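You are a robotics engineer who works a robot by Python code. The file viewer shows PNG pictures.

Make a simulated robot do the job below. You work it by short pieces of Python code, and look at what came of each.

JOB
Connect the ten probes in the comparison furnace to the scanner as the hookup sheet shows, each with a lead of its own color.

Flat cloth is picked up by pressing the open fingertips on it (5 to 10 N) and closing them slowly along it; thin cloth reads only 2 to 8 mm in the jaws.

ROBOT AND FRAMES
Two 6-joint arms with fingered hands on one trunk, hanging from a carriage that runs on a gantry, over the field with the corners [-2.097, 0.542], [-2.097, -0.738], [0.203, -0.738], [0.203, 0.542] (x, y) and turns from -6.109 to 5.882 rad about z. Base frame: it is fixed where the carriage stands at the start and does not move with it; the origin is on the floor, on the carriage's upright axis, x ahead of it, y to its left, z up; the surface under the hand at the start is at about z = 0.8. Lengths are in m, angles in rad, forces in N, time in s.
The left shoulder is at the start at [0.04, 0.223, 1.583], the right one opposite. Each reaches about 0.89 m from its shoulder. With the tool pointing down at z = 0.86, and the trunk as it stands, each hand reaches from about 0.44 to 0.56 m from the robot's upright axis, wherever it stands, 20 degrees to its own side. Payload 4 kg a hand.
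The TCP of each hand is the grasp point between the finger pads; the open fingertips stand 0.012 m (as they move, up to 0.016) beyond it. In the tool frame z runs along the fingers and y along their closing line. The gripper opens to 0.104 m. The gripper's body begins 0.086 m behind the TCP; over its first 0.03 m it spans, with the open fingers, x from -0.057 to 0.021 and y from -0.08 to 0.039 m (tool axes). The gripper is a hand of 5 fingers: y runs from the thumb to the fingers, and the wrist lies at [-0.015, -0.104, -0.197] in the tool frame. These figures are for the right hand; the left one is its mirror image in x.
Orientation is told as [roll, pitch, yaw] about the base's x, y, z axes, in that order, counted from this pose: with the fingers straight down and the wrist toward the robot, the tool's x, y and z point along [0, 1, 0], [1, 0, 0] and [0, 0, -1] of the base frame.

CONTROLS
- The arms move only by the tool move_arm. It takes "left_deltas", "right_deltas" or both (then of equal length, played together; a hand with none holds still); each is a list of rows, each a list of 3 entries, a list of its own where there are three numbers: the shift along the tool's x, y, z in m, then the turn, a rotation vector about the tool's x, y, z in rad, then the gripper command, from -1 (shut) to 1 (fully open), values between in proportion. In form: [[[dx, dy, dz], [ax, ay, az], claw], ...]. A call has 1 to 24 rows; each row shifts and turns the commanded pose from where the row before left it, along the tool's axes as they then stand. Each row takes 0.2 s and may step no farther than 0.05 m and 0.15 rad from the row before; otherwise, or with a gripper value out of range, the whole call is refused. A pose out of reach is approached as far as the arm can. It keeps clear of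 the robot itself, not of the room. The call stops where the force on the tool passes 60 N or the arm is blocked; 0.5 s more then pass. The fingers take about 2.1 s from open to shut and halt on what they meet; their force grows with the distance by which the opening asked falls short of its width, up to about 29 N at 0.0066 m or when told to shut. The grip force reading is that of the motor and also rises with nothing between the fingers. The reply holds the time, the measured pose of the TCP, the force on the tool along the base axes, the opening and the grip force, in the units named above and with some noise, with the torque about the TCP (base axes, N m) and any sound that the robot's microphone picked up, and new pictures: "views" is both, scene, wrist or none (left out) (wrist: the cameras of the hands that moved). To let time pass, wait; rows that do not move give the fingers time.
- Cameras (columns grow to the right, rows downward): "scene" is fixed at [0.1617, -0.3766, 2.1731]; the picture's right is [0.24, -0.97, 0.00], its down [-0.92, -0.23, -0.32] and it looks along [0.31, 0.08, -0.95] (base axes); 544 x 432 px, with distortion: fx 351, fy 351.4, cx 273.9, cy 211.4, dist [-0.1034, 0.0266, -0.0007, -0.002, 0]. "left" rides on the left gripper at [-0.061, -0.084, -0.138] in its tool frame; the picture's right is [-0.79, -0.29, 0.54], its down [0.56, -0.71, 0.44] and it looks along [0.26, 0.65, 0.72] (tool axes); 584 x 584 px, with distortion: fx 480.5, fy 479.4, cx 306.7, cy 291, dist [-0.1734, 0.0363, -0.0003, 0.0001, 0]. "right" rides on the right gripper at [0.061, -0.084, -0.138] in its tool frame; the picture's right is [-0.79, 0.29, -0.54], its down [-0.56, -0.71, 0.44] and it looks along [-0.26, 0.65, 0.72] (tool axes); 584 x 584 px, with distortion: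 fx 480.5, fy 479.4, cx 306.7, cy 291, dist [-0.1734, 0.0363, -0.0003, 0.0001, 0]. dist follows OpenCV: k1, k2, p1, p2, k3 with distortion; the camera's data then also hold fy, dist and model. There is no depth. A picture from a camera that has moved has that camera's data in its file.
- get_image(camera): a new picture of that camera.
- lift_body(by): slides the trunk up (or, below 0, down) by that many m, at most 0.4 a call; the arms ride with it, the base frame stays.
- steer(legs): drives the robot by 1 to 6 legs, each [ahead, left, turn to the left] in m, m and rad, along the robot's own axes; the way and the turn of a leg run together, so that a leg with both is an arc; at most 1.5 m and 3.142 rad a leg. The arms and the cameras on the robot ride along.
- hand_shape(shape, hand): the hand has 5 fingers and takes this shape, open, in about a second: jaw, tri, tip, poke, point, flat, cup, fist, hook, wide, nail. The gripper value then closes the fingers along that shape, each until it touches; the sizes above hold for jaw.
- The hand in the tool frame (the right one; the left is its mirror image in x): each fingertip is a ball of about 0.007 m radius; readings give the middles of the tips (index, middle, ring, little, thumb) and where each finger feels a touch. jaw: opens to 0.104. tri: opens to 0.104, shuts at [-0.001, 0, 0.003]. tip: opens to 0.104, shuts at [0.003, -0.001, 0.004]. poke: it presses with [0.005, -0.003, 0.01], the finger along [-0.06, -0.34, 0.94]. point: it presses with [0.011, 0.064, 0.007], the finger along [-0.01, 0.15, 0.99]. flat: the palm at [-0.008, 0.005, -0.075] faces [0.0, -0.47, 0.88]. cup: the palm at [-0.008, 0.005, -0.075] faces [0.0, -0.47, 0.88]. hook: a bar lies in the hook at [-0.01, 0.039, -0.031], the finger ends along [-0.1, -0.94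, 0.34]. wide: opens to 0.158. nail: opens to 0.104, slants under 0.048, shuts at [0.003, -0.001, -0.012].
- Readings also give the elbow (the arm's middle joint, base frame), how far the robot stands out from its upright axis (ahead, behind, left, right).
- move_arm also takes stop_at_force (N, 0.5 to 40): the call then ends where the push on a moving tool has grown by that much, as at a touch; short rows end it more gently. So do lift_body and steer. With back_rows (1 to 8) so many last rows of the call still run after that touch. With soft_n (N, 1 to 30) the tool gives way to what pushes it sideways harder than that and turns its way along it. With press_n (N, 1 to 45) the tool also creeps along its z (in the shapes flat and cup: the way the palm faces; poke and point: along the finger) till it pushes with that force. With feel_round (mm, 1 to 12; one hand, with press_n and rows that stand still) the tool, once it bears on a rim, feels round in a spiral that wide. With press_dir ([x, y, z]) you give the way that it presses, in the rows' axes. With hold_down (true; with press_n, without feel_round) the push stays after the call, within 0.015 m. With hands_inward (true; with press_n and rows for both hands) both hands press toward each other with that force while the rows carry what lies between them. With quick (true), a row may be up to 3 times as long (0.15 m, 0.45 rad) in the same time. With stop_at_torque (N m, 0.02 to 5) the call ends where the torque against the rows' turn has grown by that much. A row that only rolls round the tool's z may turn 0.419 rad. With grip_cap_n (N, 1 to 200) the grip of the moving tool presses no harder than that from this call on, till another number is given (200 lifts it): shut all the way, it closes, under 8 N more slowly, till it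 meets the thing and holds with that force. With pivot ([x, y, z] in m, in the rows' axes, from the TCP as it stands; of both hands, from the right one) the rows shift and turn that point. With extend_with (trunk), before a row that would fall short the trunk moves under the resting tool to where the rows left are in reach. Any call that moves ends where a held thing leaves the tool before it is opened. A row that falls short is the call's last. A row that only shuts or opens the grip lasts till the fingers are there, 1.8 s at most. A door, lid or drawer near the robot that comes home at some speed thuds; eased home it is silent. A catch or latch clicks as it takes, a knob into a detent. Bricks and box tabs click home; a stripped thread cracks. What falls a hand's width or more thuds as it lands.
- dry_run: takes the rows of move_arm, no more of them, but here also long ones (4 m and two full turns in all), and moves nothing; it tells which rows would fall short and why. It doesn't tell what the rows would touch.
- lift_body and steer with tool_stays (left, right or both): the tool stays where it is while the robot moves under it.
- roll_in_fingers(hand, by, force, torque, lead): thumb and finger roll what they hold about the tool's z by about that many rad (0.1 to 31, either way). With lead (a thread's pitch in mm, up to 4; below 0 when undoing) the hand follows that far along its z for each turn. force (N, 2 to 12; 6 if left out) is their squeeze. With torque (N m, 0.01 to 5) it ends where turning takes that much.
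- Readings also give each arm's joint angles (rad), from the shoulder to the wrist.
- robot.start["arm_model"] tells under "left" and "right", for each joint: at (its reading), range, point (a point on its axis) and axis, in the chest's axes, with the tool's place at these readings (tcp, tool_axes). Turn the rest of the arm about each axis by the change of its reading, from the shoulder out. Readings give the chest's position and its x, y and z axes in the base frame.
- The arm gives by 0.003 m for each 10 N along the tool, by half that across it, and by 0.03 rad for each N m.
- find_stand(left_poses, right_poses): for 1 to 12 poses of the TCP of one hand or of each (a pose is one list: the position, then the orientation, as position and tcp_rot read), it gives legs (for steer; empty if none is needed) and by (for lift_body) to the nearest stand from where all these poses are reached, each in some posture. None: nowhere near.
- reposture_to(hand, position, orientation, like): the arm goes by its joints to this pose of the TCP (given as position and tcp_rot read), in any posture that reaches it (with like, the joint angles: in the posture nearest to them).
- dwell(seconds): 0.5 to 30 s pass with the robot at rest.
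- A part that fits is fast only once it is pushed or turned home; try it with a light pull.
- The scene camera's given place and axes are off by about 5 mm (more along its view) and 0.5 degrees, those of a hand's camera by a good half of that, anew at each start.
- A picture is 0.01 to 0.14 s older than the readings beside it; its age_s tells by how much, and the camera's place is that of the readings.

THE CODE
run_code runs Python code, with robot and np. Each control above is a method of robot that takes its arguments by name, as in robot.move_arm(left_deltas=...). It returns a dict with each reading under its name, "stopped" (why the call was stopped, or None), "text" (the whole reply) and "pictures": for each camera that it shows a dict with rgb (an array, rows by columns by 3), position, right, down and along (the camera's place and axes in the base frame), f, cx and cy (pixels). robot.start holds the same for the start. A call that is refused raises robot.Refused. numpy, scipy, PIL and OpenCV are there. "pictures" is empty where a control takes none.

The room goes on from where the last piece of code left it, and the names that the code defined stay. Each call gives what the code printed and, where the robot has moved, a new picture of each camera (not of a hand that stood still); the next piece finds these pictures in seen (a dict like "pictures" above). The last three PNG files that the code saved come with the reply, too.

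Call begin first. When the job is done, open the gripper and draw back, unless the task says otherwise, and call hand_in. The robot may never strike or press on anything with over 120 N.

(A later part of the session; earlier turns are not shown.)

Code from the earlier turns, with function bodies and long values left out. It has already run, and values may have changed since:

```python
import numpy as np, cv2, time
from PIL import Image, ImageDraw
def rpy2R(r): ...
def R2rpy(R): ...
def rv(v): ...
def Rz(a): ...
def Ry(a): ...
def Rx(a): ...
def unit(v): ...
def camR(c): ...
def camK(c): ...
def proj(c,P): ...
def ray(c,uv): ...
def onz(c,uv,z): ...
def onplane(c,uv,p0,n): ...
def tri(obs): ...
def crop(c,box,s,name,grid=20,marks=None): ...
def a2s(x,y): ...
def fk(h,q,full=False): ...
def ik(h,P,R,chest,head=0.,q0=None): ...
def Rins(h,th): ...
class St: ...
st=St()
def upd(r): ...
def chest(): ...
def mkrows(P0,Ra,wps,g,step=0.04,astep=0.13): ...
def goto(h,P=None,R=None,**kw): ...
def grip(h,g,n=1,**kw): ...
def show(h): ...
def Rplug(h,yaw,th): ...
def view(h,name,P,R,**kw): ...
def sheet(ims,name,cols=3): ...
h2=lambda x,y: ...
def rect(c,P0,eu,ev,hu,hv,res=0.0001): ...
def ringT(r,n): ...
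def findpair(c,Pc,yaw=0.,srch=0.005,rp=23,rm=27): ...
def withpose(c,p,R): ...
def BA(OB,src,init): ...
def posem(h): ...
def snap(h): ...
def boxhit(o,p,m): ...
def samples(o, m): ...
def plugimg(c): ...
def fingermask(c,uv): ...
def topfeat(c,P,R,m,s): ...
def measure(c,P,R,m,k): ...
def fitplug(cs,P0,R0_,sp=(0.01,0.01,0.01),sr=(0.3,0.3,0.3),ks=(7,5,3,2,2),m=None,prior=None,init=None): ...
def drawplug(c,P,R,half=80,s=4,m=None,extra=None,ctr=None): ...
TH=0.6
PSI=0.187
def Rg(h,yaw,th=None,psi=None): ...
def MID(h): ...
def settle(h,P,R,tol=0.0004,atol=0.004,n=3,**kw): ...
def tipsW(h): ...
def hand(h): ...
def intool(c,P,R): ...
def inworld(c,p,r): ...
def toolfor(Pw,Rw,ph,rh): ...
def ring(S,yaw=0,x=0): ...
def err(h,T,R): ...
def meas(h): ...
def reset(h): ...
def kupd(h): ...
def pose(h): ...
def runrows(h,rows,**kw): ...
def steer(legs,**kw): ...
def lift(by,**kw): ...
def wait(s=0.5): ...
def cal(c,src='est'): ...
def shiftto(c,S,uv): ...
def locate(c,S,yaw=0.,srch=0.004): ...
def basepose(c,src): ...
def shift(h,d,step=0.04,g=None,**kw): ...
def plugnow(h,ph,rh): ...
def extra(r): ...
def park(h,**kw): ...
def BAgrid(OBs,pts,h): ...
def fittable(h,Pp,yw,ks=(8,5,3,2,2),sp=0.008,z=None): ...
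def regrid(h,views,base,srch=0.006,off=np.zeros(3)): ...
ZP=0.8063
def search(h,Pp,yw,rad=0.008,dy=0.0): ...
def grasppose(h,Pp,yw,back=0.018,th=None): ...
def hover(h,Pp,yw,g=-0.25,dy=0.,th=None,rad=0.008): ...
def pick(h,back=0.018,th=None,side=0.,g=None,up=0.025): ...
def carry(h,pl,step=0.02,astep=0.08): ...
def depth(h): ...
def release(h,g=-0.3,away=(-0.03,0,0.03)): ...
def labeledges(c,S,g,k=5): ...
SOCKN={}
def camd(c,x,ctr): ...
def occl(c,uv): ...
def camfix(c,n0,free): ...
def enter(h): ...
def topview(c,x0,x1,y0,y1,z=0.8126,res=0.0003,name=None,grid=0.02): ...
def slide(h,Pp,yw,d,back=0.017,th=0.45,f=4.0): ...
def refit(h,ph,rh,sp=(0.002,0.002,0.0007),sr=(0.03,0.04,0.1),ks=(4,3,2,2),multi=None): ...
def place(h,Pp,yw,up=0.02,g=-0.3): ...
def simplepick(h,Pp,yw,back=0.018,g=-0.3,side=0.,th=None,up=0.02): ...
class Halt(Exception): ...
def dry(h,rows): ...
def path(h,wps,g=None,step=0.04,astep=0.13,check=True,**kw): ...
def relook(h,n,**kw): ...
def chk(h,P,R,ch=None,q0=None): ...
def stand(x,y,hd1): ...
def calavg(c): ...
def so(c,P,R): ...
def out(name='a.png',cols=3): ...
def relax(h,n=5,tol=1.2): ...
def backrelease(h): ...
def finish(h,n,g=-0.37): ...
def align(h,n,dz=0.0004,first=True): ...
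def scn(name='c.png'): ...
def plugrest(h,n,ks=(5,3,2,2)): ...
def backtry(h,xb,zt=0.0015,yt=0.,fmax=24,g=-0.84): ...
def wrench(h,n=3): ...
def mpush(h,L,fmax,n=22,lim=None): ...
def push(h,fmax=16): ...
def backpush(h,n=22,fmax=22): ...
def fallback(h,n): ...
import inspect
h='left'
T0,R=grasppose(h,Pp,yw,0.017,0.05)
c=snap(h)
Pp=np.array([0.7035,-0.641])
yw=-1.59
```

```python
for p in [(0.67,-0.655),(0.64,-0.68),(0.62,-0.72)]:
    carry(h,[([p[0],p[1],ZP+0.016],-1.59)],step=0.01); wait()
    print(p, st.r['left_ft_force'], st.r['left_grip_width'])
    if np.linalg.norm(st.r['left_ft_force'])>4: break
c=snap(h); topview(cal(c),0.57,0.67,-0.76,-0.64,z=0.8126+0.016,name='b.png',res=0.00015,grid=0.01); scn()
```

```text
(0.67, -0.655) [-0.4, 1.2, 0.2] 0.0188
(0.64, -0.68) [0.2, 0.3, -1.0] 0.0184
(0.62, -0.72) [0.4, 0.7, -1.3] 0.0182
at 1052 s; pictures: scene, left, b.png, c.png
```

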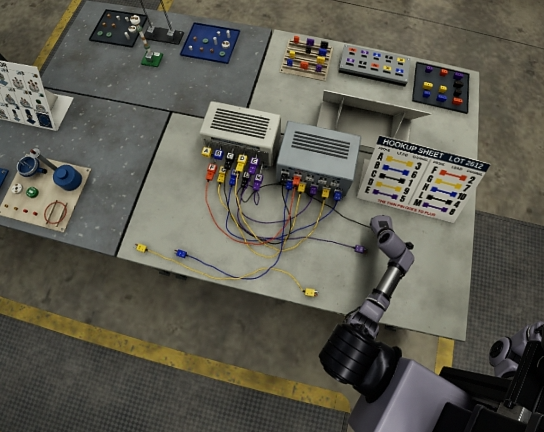

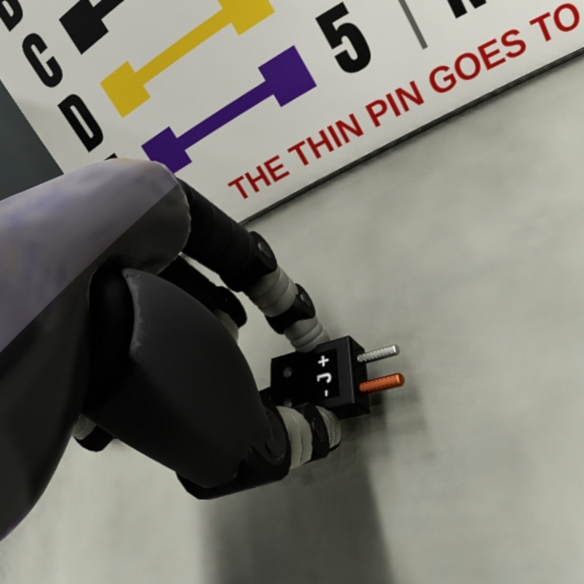

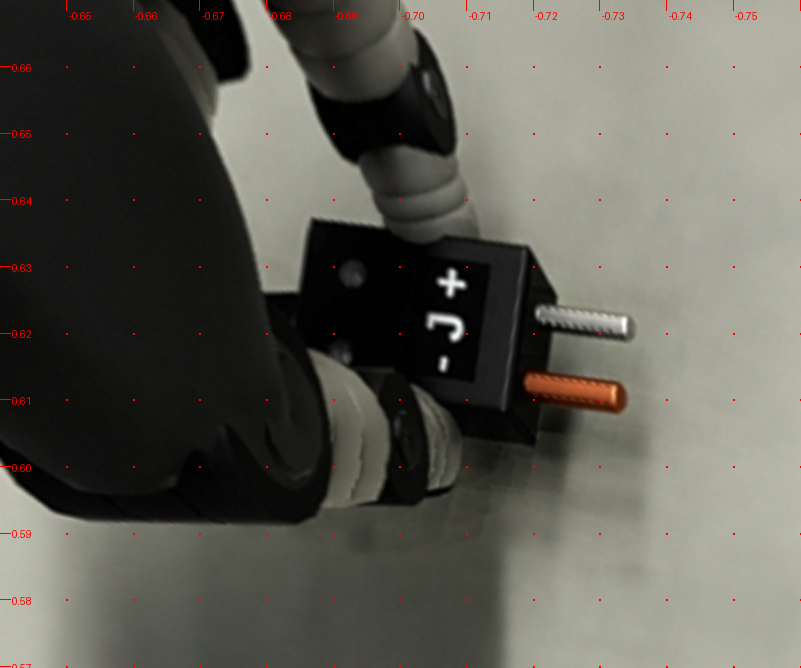

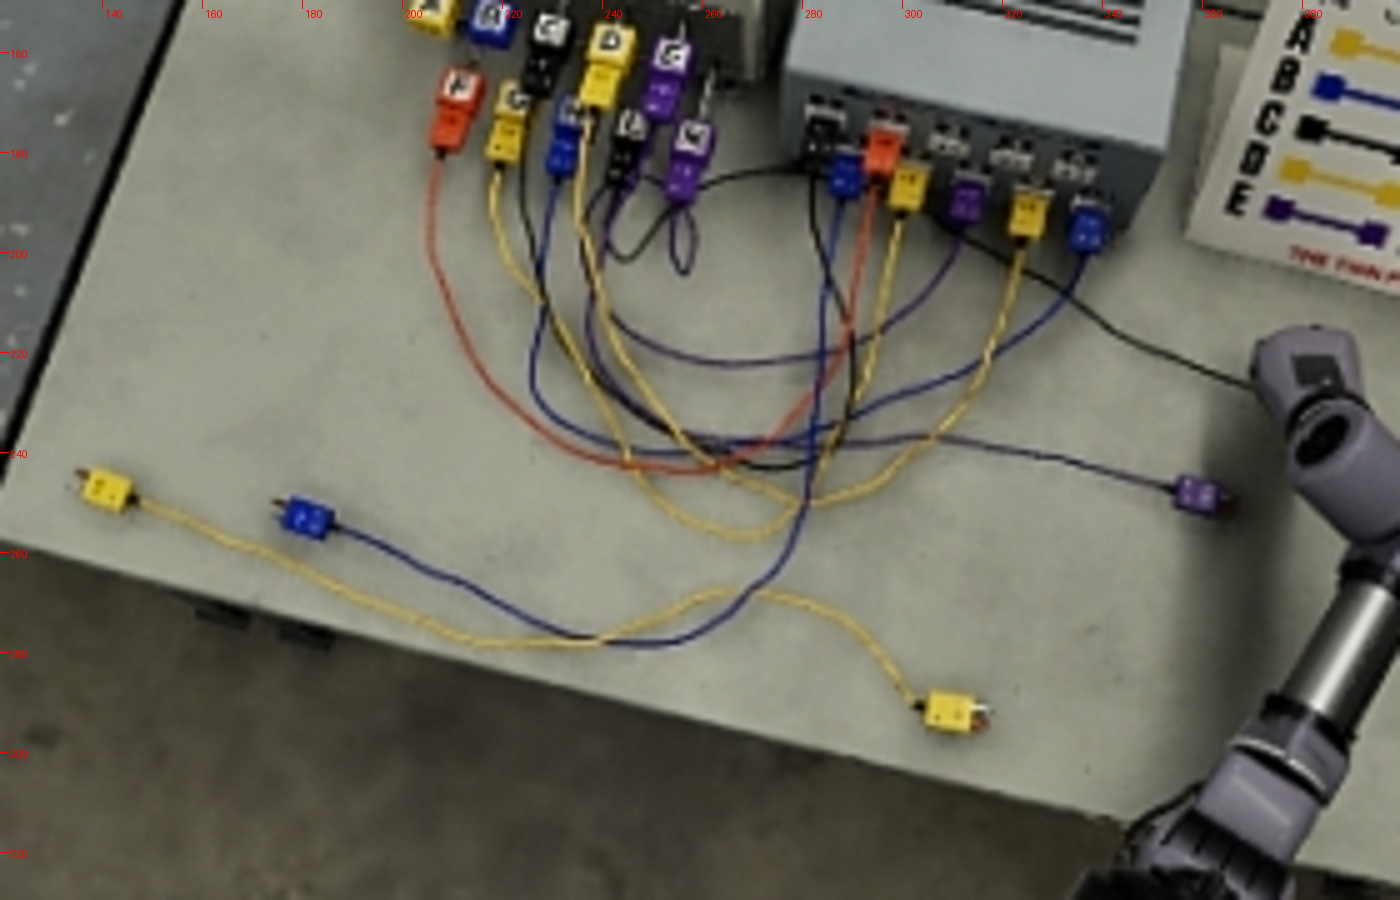

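```python
place(h,[0.62,-0.72],-1.59,up=0.012,g=-0.28)
wait(); c=snap(h); topview(cal(c),0.57,0.67,-0.76,-0.64,name='b.png',res=0.00015,grid=0.01)
hd=chest()[1]
goto(h,[0.61,-0.68,0.95])
goto(h,[0.62,-0.62,1.1],Rz(hd)@rpy2R([0,-0.3,0])); park(h); scn()
```

```text
STOPPED: stopped in row 9 (left hand): the force on the tool changed by as much as was asked; the commanded pose now lies on the row's line, as far along as the tool got
 placed at [ 0.6204 -0.7201  0.8059]
Traceback (most recent call last):
  File "code90", line 4, in <module>
    goto(h,[0.61,-0.68,0.95])
    ~~~~^^^^^^^^^^^^^^^^^^^^^
  File "code54", line 11, in path
    if 'every row is in reach' not in t: raise Halt(t.split('\n')[0])
                                         ^^^^^^^^^^^^^^^^^^^^^^^^^^^^
Halt: left hand would fall short: row 1, 2, 3 (row 1: the arm would meet the robot's body; short by 0.037 m and 0.0 rad; the last pose is in reach with the trunk moved by 0.1 m; with extend_with the robot looks for a place from which the rows are in reach)
at 1059 s; pictures: scene, left, b.png
```

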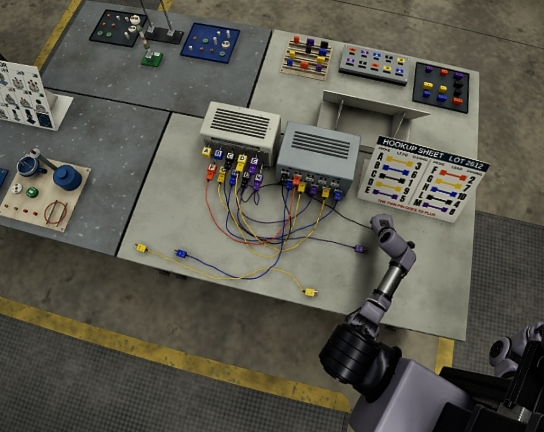

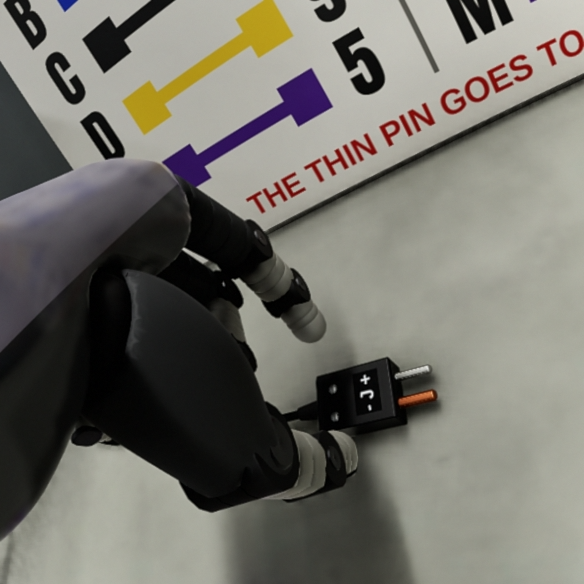

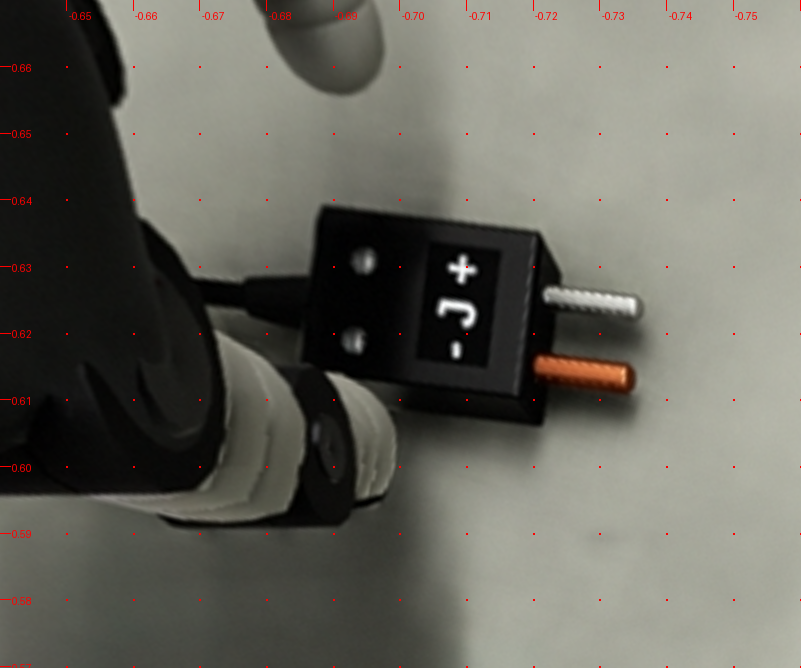

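```python
hd=chest()[1]
for P,R in [([0.63,-0.65,0.88],Rg(h,-1.5,0.3)),([0.63,-0.62,0.93],Rg(h,-1.3)),([0.62,-0.62,1.1],Rz(hd)@rpy2R([0,-0.3,0]))]:
    goto(h,P,R)
park(h); scn()
```

```text
at 1066 s; pictures: scene, left, c.png
```

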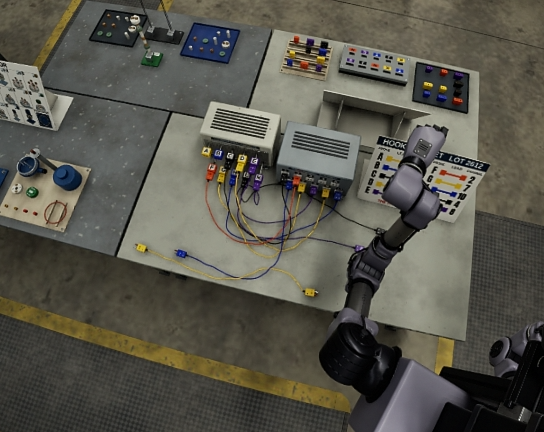

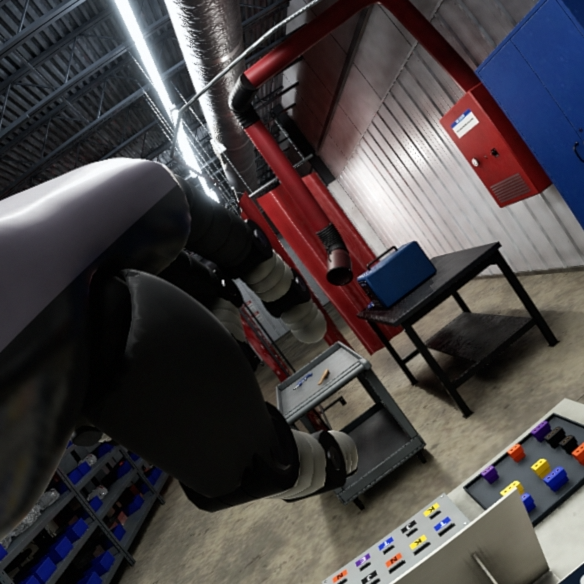

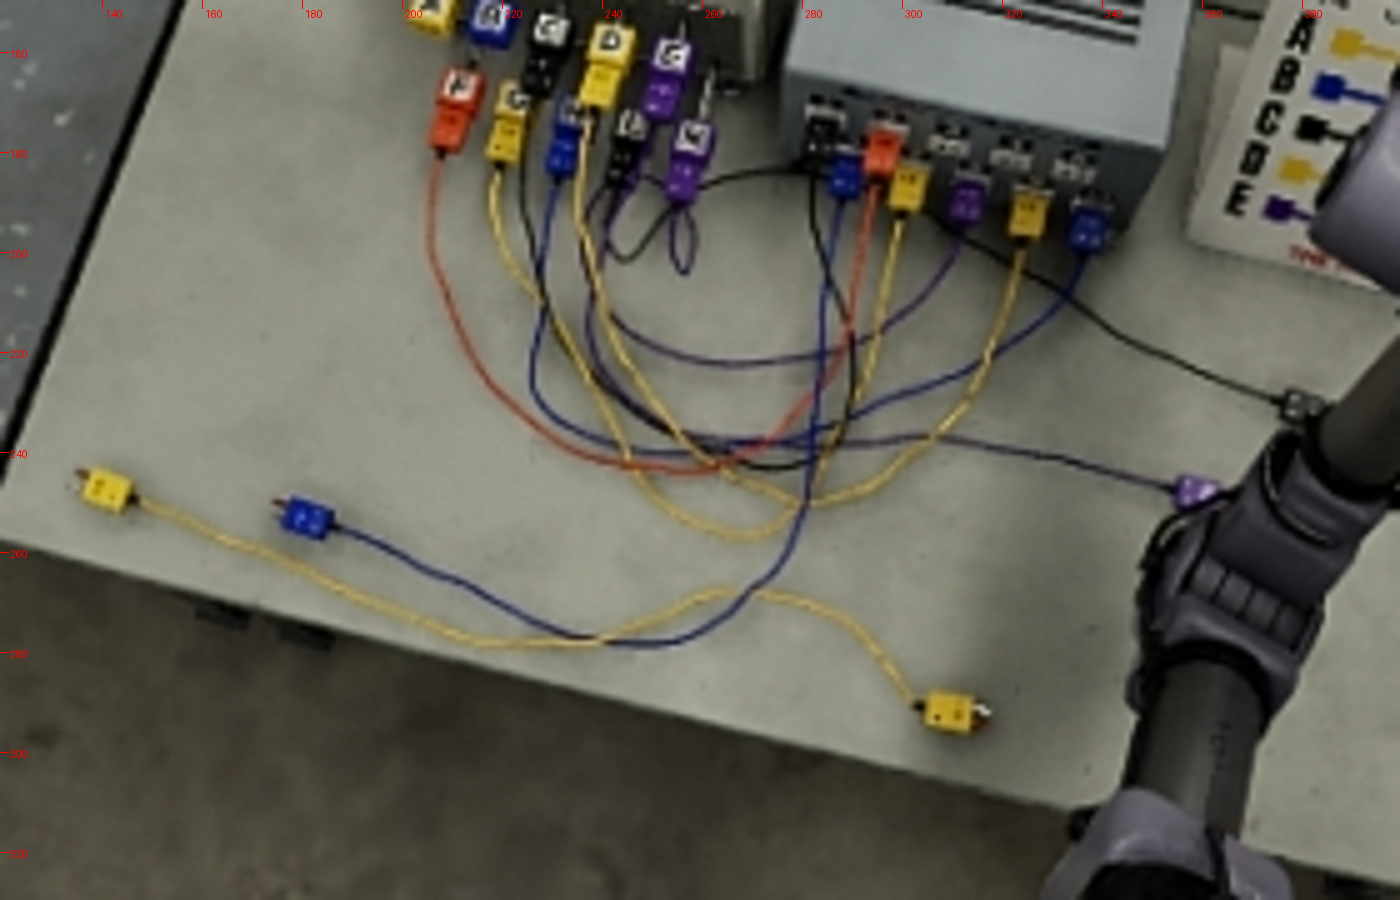

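```python
stand(0.08,0.458,0)
h='right'
goto(h,[0.62,0.12,1.1],rpy2R([0,-0.3,0]))
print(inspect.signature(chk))
for Pp,yw in [((0.353,0.069),1.55),((0.336,0.233),1.45)]:
    T0,R=grasppose(h,Pp,yw,0.019)
    print(T0, chk(h,T0,R), chk(h,T0+[0,0,0.07],R))
scn()
```

```text
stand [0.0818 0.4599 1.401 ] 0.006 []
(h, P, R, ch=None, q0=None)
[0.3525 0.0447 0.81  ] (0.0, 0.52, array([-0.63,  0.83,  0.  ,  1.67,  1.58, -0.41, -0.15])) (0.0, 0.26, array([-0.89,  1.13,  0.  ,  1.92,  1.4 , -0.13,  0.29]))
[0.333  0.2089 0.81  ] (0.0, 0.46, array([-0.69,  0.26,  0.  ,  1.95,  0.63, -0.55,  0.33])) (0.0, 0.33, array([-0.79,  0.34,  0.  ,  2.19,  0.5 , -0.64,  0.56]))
at 1075 s; pictures: scene, right, left, c.png
```

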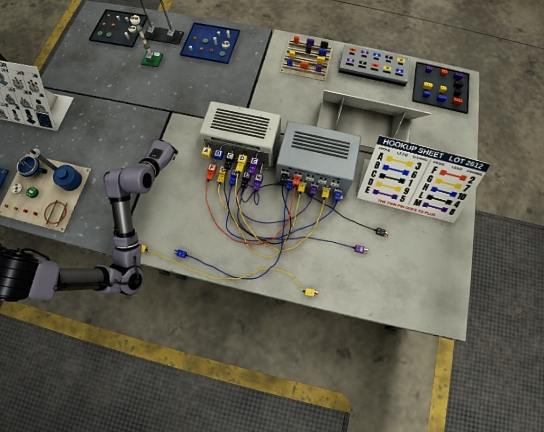

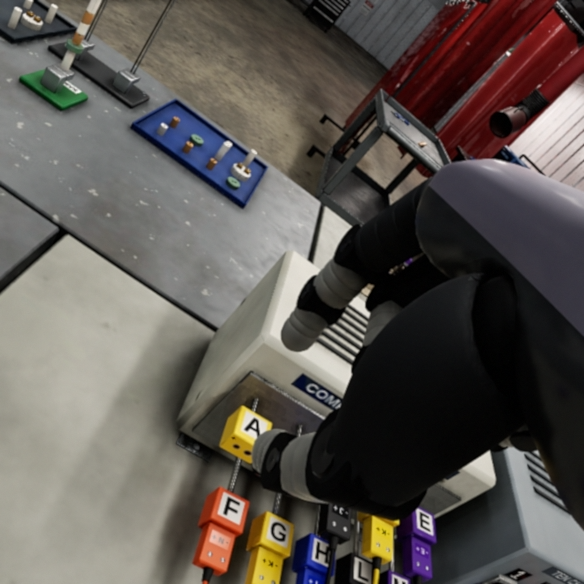

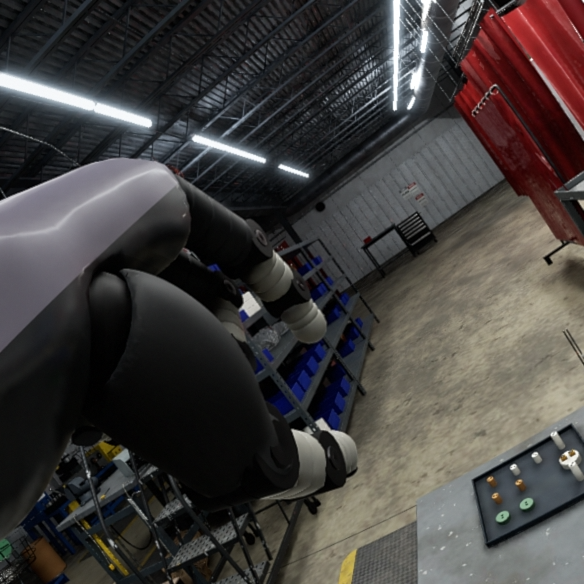

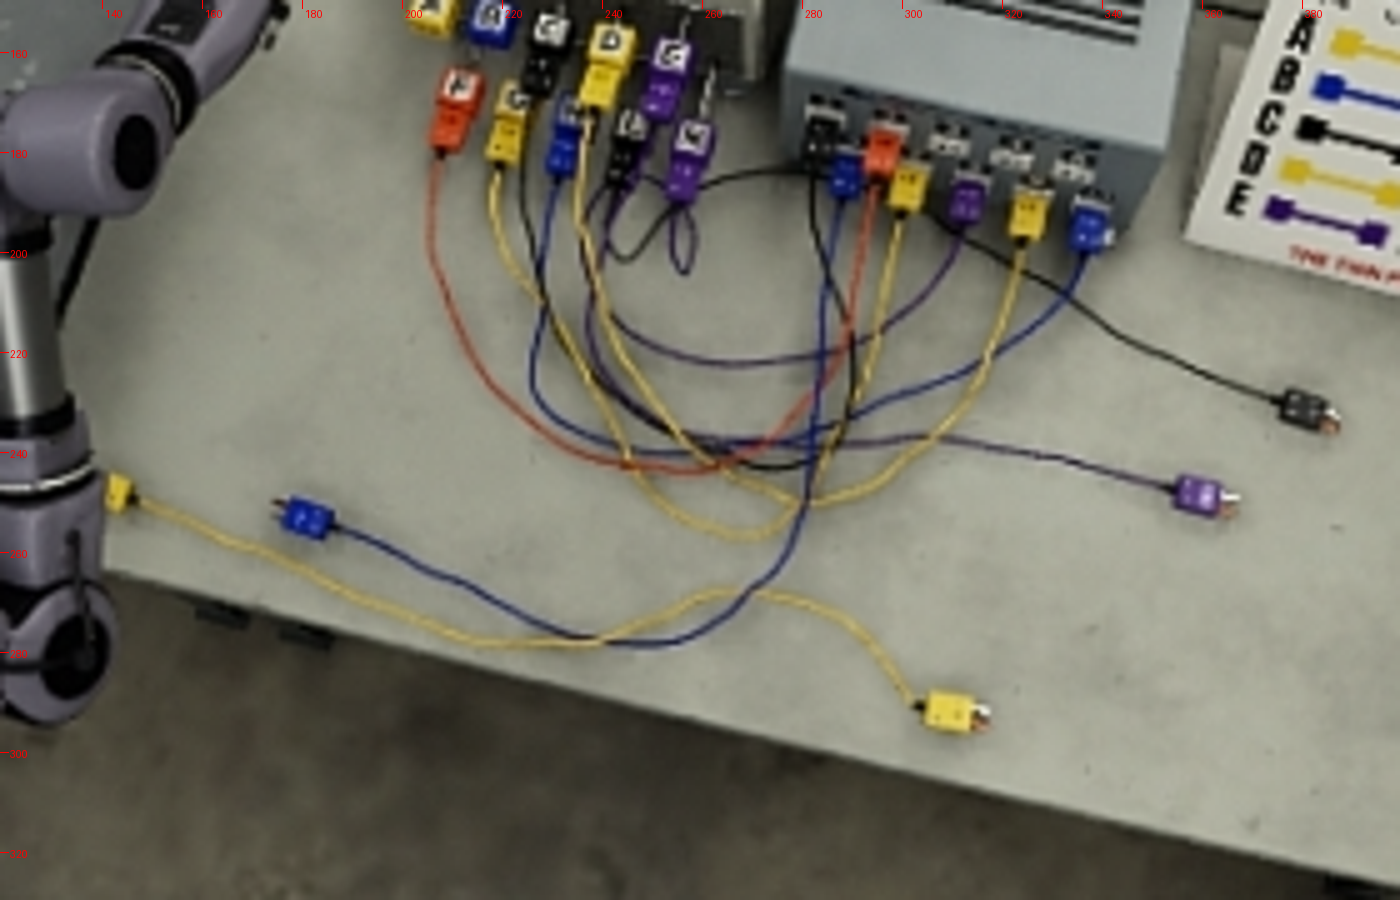

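```python
goto(h,[0.52,0.08,0.97],Rg(h,1.0))
goto(h,[0.42,0.06,0.90],Rg(h,1.5))
sc=hover(h,[0.353,0.069],1.55,dy=0.12,g=-0.28); print(sc, st.plug)
out()
```

```text
search [0.3518 0.0709 0.8063] 1.518 score 87 inl 0.96 2
87.0 (array([0.3518, 0.0709, 0.8063]), np.float64(1.518081814521314))
at 1081 s; pictures: scene, right, a.png
```

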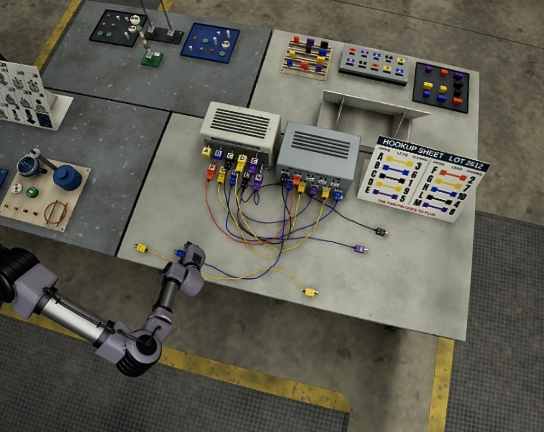

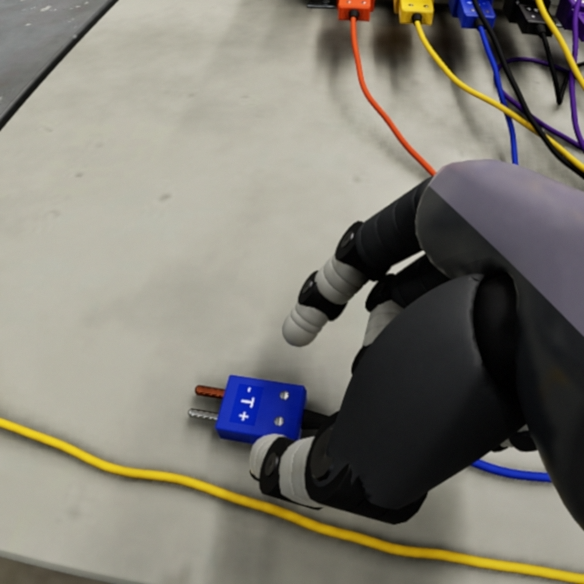

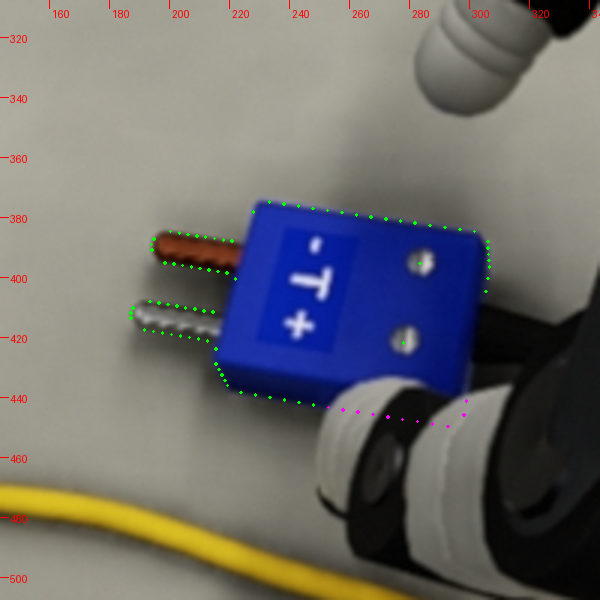

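```python
c=cal(snap(h)); topview(c,0.29,0.39,0.0,0.12,z=0.802,name='b.png',res=0.00015,grid=0.01)
print(tipsW(h)[[0,4]])
```

```text
[[0.371  0.0389 0.8451]
 [0.319  0.0408 0.8473]]
at 1081 s; pictures: b.png
```

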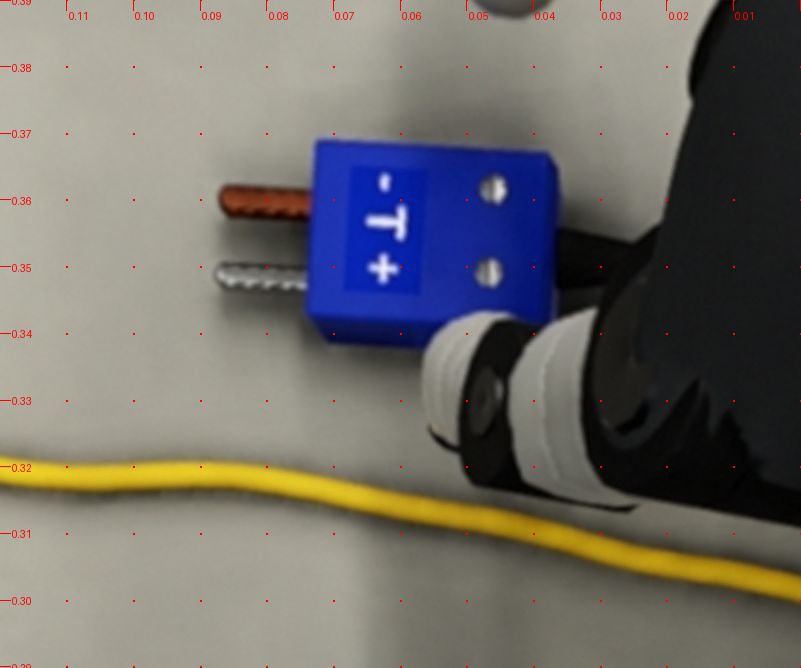

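```python
S=SOCKN['B']; print(S)
if pick(h,back=0.019,up=0.03) and st.inl>0.7:
    carry(h,[([0.39,0.07,0.87],1.45),([0.47,0.06,0.92],0.9),([0.57,0.03,0.94],0.3),(S+[-0.07,0,0.025],0)])
    print(st.r['right_ft_force'])
    align(h,'B')
out(); scn()
```

```text
[0.7437 0.004  0.9038]
 table fit [0.3521 0.0697 0.8063] [ 0.    -0.     1.515] inl 0.97 67 2
STOPPED: stopped in row 6 (right hand): the force on the tool changed by as much as was asked; the commanded pose now lies on the row's line, as far along as the tool got
 tips z [0.8087 0.8099] [[0.0027, 0.0259, 0.0126], None, None, None, None]
 tcp z 0.8098 free z 0.8064
 inhand d [-0.7  1.6  0. ] [0.7 0.1 2. ] inl 0.98 59
w 0.0197 gf 13.1 tips [[0.007, 0.0152, 0.0045], [0.0008, -0.0191, 0.0031]] touch [[0.0064, 0.0106, 0.0038], None, None, None, [0.0023, -0.0128, 0.0027]] F [-0.2, -0.3, -0.2]
 inhand d [ 0.9 -1.2  0.1] [ 0.8 -0.9 -2.4] inl 0.92 65
  reach? (0.0071, 0.0, array([ 0.24,  0.43,  0.  ,  1.5 ,  2.86,  1.34, -1.19]))
[-0.6, -0.8, 0.0]
 inhand [-0.3  0.4  0.1] [ 0.1 -0.3  0.7] inl 0.79 56 camfix [ 0.4 -0.5 -0.4] [-0.2  0.5  0.1] labels 9 holes 4 med 0.08
 inhand [-0.3  0.3  0. ] [ 0.2 -0.3  0.7] inl 0.68 53 camfix [ 0.5 -0.1  0.1] [-0.2  0.6 -0. ] labels 7 holes 4 med 0.08
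   tip to hole [ 6.9 -0.3 -0.3] [ 0.   0.1 -0.1]
at 1098 s; pictures: scene, right, a.png, c.png
```

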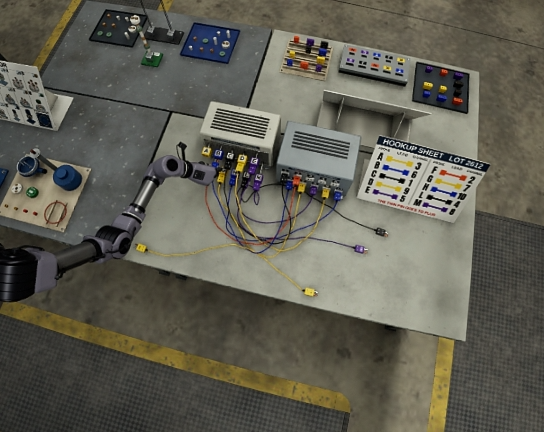

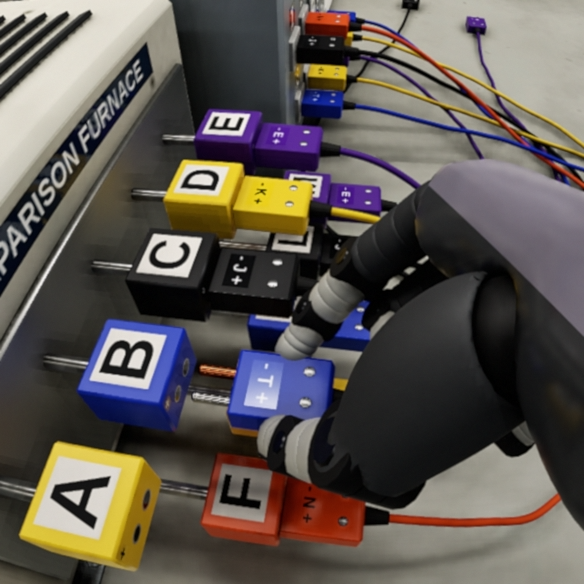

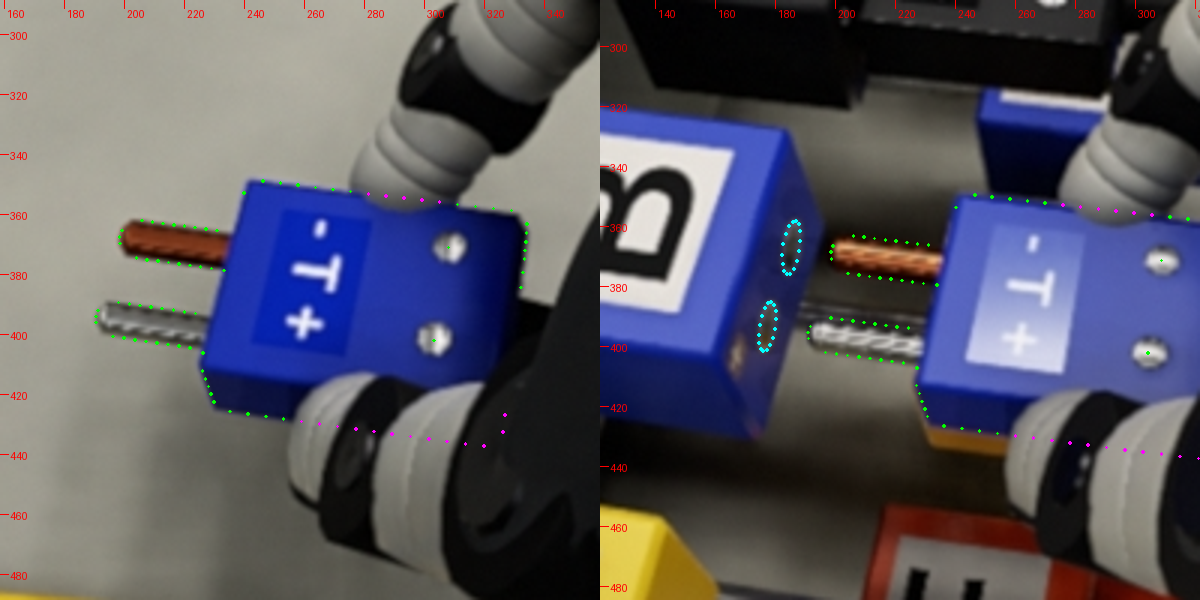

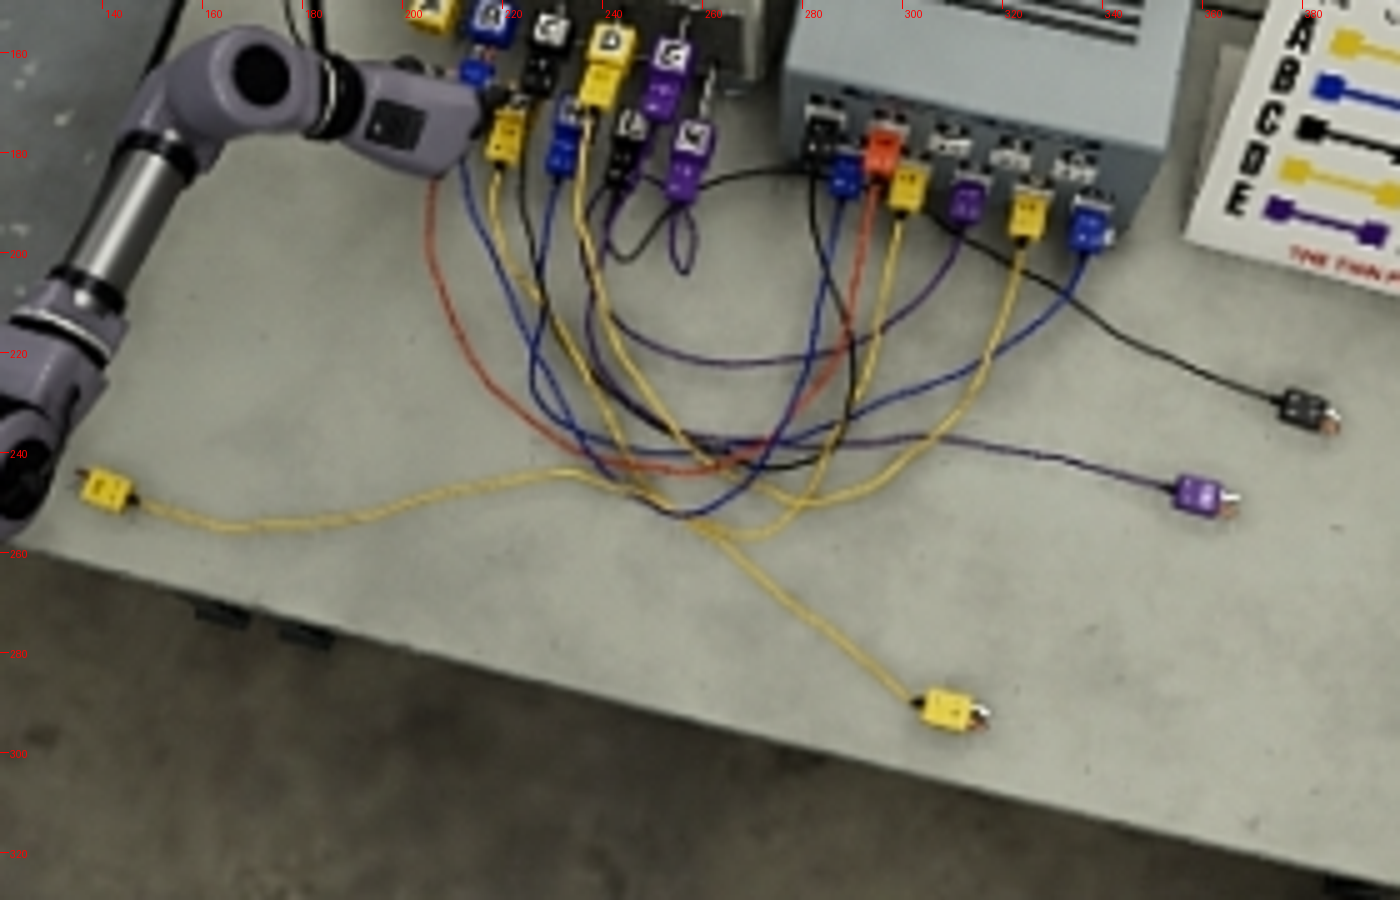

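```python
if enter(h) and finish(h,'B'):
    goto(h,[0.6,0.06,0.97],Rg(h,0.6))
out(); scn()
```

```text
inhand d [-1.5  0.2 -0. ] [ 0.4 -0.1  2.6] inl 0.79 48
 entered [-9.1  0.2  0.7] [-2.61, -2.24, 0.11] seen [-10.6   0.3   0.7]
   [-9.5 -0.5  0.4] [-2.9 -2.1 -0.2] [ 0.05 -0.03  0.02] 
   [-7.7  0.4  1.5] [-3.5 -0.9 -0.2] [ 0.01 -0.05 -0.01] 
   [-6.3 -0.8  0.3] [-3.9 -0.9  0.2] [0.03 0.01 0.  ] 
   [-5.7  1.2  0.3] [-5.8 -0.5  1.1] [ 0.02 -0.01 -0.02] 
   [-4.9  0.4  0.2] [-8.4 -0.2  1.9] [0.06 0.02 0.01] 
   [-3.3  0.9  1.6] [-11.9   1.    2.8] [ 0.02 -0.03 -0.  ] 
   [-3.4  0.7  1. ] [-13.6   0.7   3.3] [ 0.02  0.03 -0.04] 
   [-2.   1.2  1.4] [-15.7   0.6   3.8] [ 0.05  0.02 -0.01] 
heard snap
   SNAP [-11.21, 0.69, 2.81]
 pull [4.92, -1.42, -2.31]
w 0.0339 gf 0.2 tips [[0.008, 0.0221, 0.0033], [0.0002, -0.025, 0.0034]] touch None F [-0.7, 0.6, 0.3]
DONE B
at 1126 s; pictures: scene, right, a.png, c.png
```

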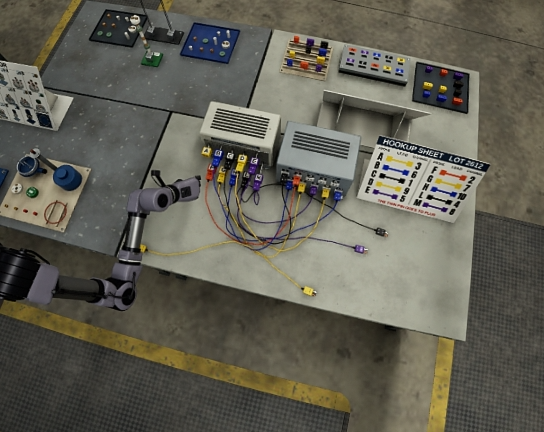

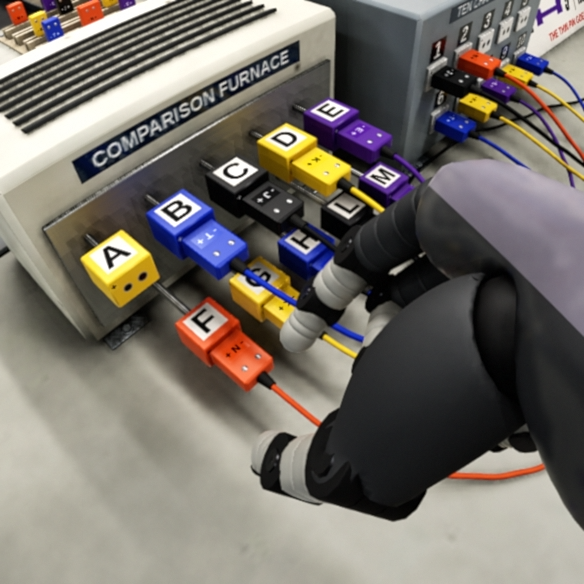

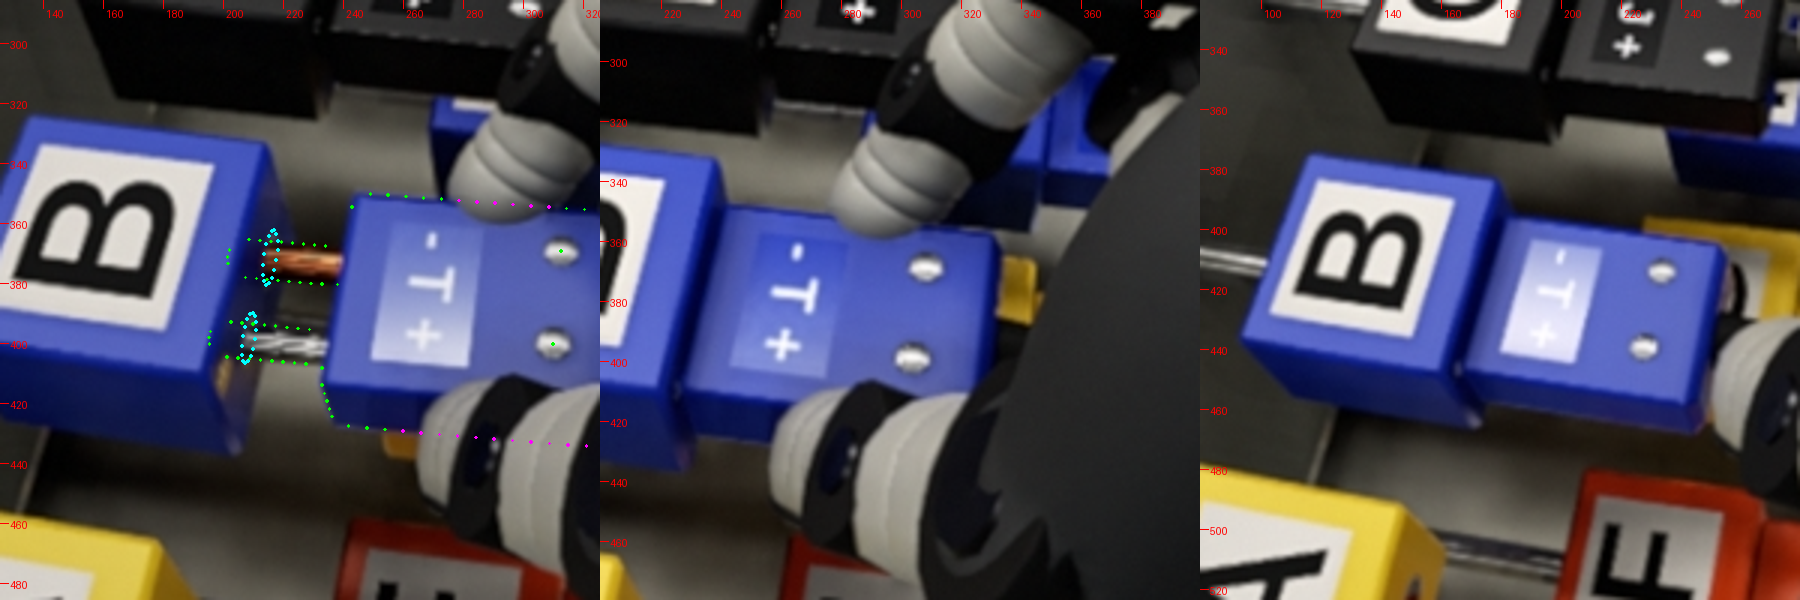

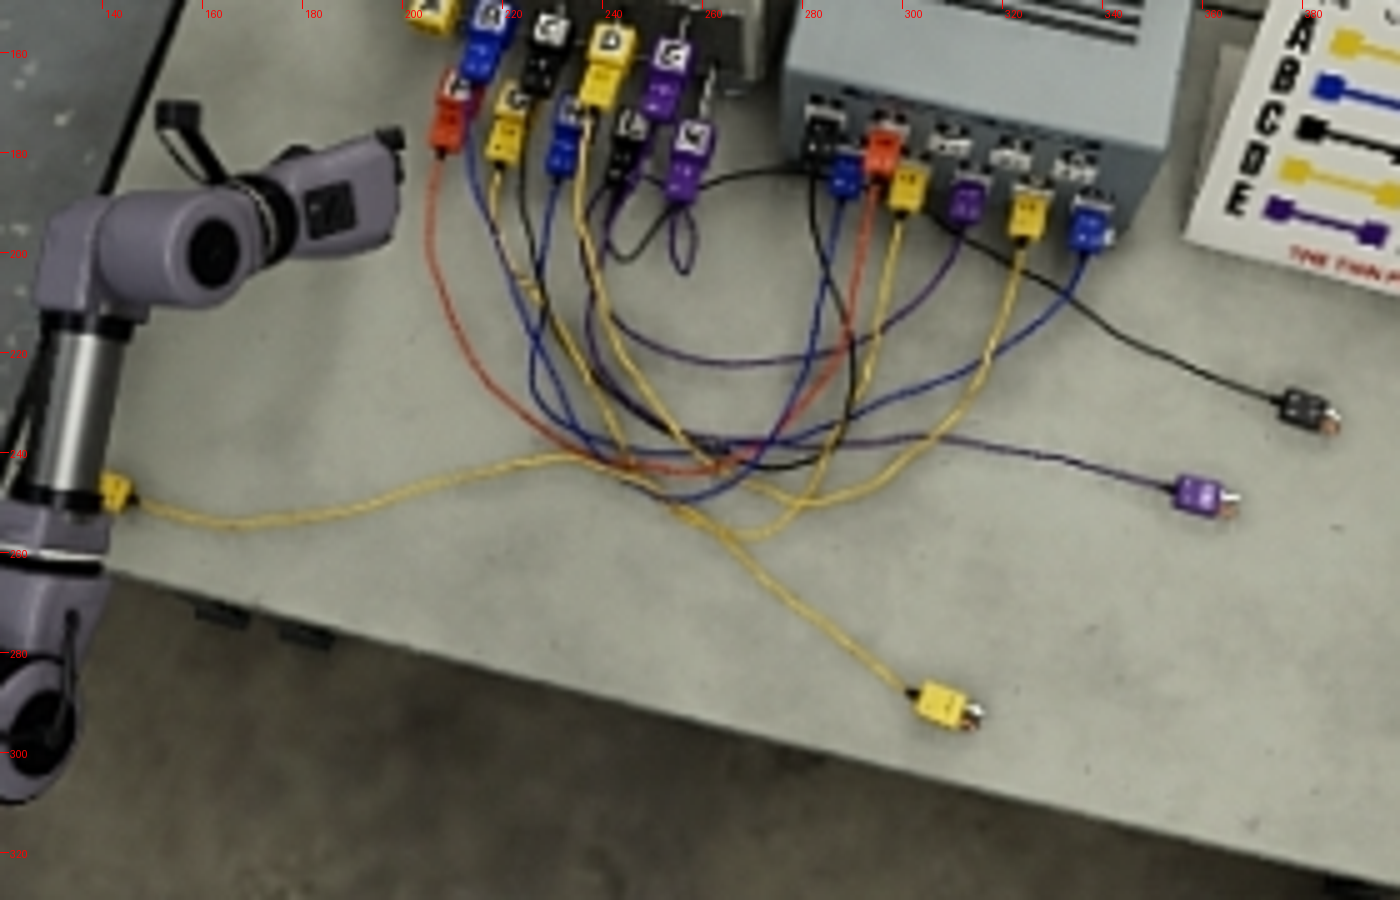

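```python
goto(h,[0.48,0.14,0.94],Rg(h,1.2))
goto(h,[0.38,0.19,0.89],Rg(h,1.45))
sc=hover(h,[0.336,0.233],1.45,dy=0.12,g=-0.28); print(sc, st.plug)
S=SOCKN['A']
if sc>70 and pick(h,back=0.019,up=0.03) and st.inl>0.7:
    carry(h,[([0.39,0.21,0.87],1.35),([0.48,0.15,0.92],0.9),([0.58,0.09,0.94],0.3),(S+[-0.07,0,0.025],0)])
    print(st.r['right_ft_force'])
    align(h,'A')
out(); scn()
```

```text
search [0.3355 0.2363 0.8063] 1.492 score 96 inl 0.93 2
96.0 (array([0.3355, 0.2363, 0.8063]), np.float64(1.4924004917071299))
 table fit [0.3345 0.2353 0.8063] [0.    0.    1.483] inl 0.95 63 2
STOPPED: stopped in row 7 (right hand): the force on the tool changed by as much as was asked; the commanded pose now lies on the row's line, as far along as the tool got
 tips z [0.8086 0.8106] [[0.0038, 0.0263, 0.0125], None, None, None, None]
 tcp z 0.8102 free z 0.8076
 inhand d [-1.8  3.   0.1] [0.2 0.7 6.2] inl 0.97 61
w 0.018 gf 29.0 tips [[0.0071, 0.015, 0.0043], [0.0007, -0.0181, 0.0013]] touch [[0.0062, 0.0122, 0.0046], None, None, None, [0.0008, -0.0124, 0.0017]] F [0.2, -0.1, -0.9]
 inhand d [ 1.1 -1.6  0.1] [ 0.3 -0.7 -3.2] inl 0.97 65
[0.4, -0.8, -0.4]
 inhand [ 0.4 -0.5  0.5] [ 0.6 -0.8 -1.5] inl 0.75 53 camfix [ 0.4  0.2 -0.2] [-0.2  0.4  0. ] labels 7 holes 2 med 0.05
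 inhand [-0.2  0.2  0. ] [ 0.2 -0.1  0.1] inl 0.78 54 camfix [-0.6 -0.3  0.1] [0.  0.7 0.1] labels 7 holes 2 med 0.09
   tip to hole [ 8.7 -0.2  0.2] [-0.4  0.6  1.6]
 inhand [-0.2  0.2  0.1] [ 0.2 -0.1  0.2] inl 0.67 54 camfix [-0.2  0.2 -1. ] [-0.3  0.4  0.2] labels 7 holes 2 med 0.07
   tip to hole [ 7.  -0.6  1.5] [-0.1 -0.   0.1]
 inhand [-0.  -0.1  0. ] [ 0.2 -0.1 -0.4] inl 0.69 52 camfix [ 0.2 -0.3 -0.5] [-0.3  0.4  0.2] labels 5 holes 2 med 0.05
   tip to hole [ 6.7  0.8 -0. ] [-0.1 -0.  -0.4]
 inhand [-0.  -0.1  0.1] [ 0.2 -0.  -0.4] inl 0.81 53 camfix [ 0.2  0.2 -0.6] [-0.3  0.5  0.2] labels 6 holes 2 med 0.06
   tip to hole [ 6.9 -0.2  0.3] [-0.2  0.  -0.5]
at 1151 s; pictures: scene, right, a.png, c.png
```

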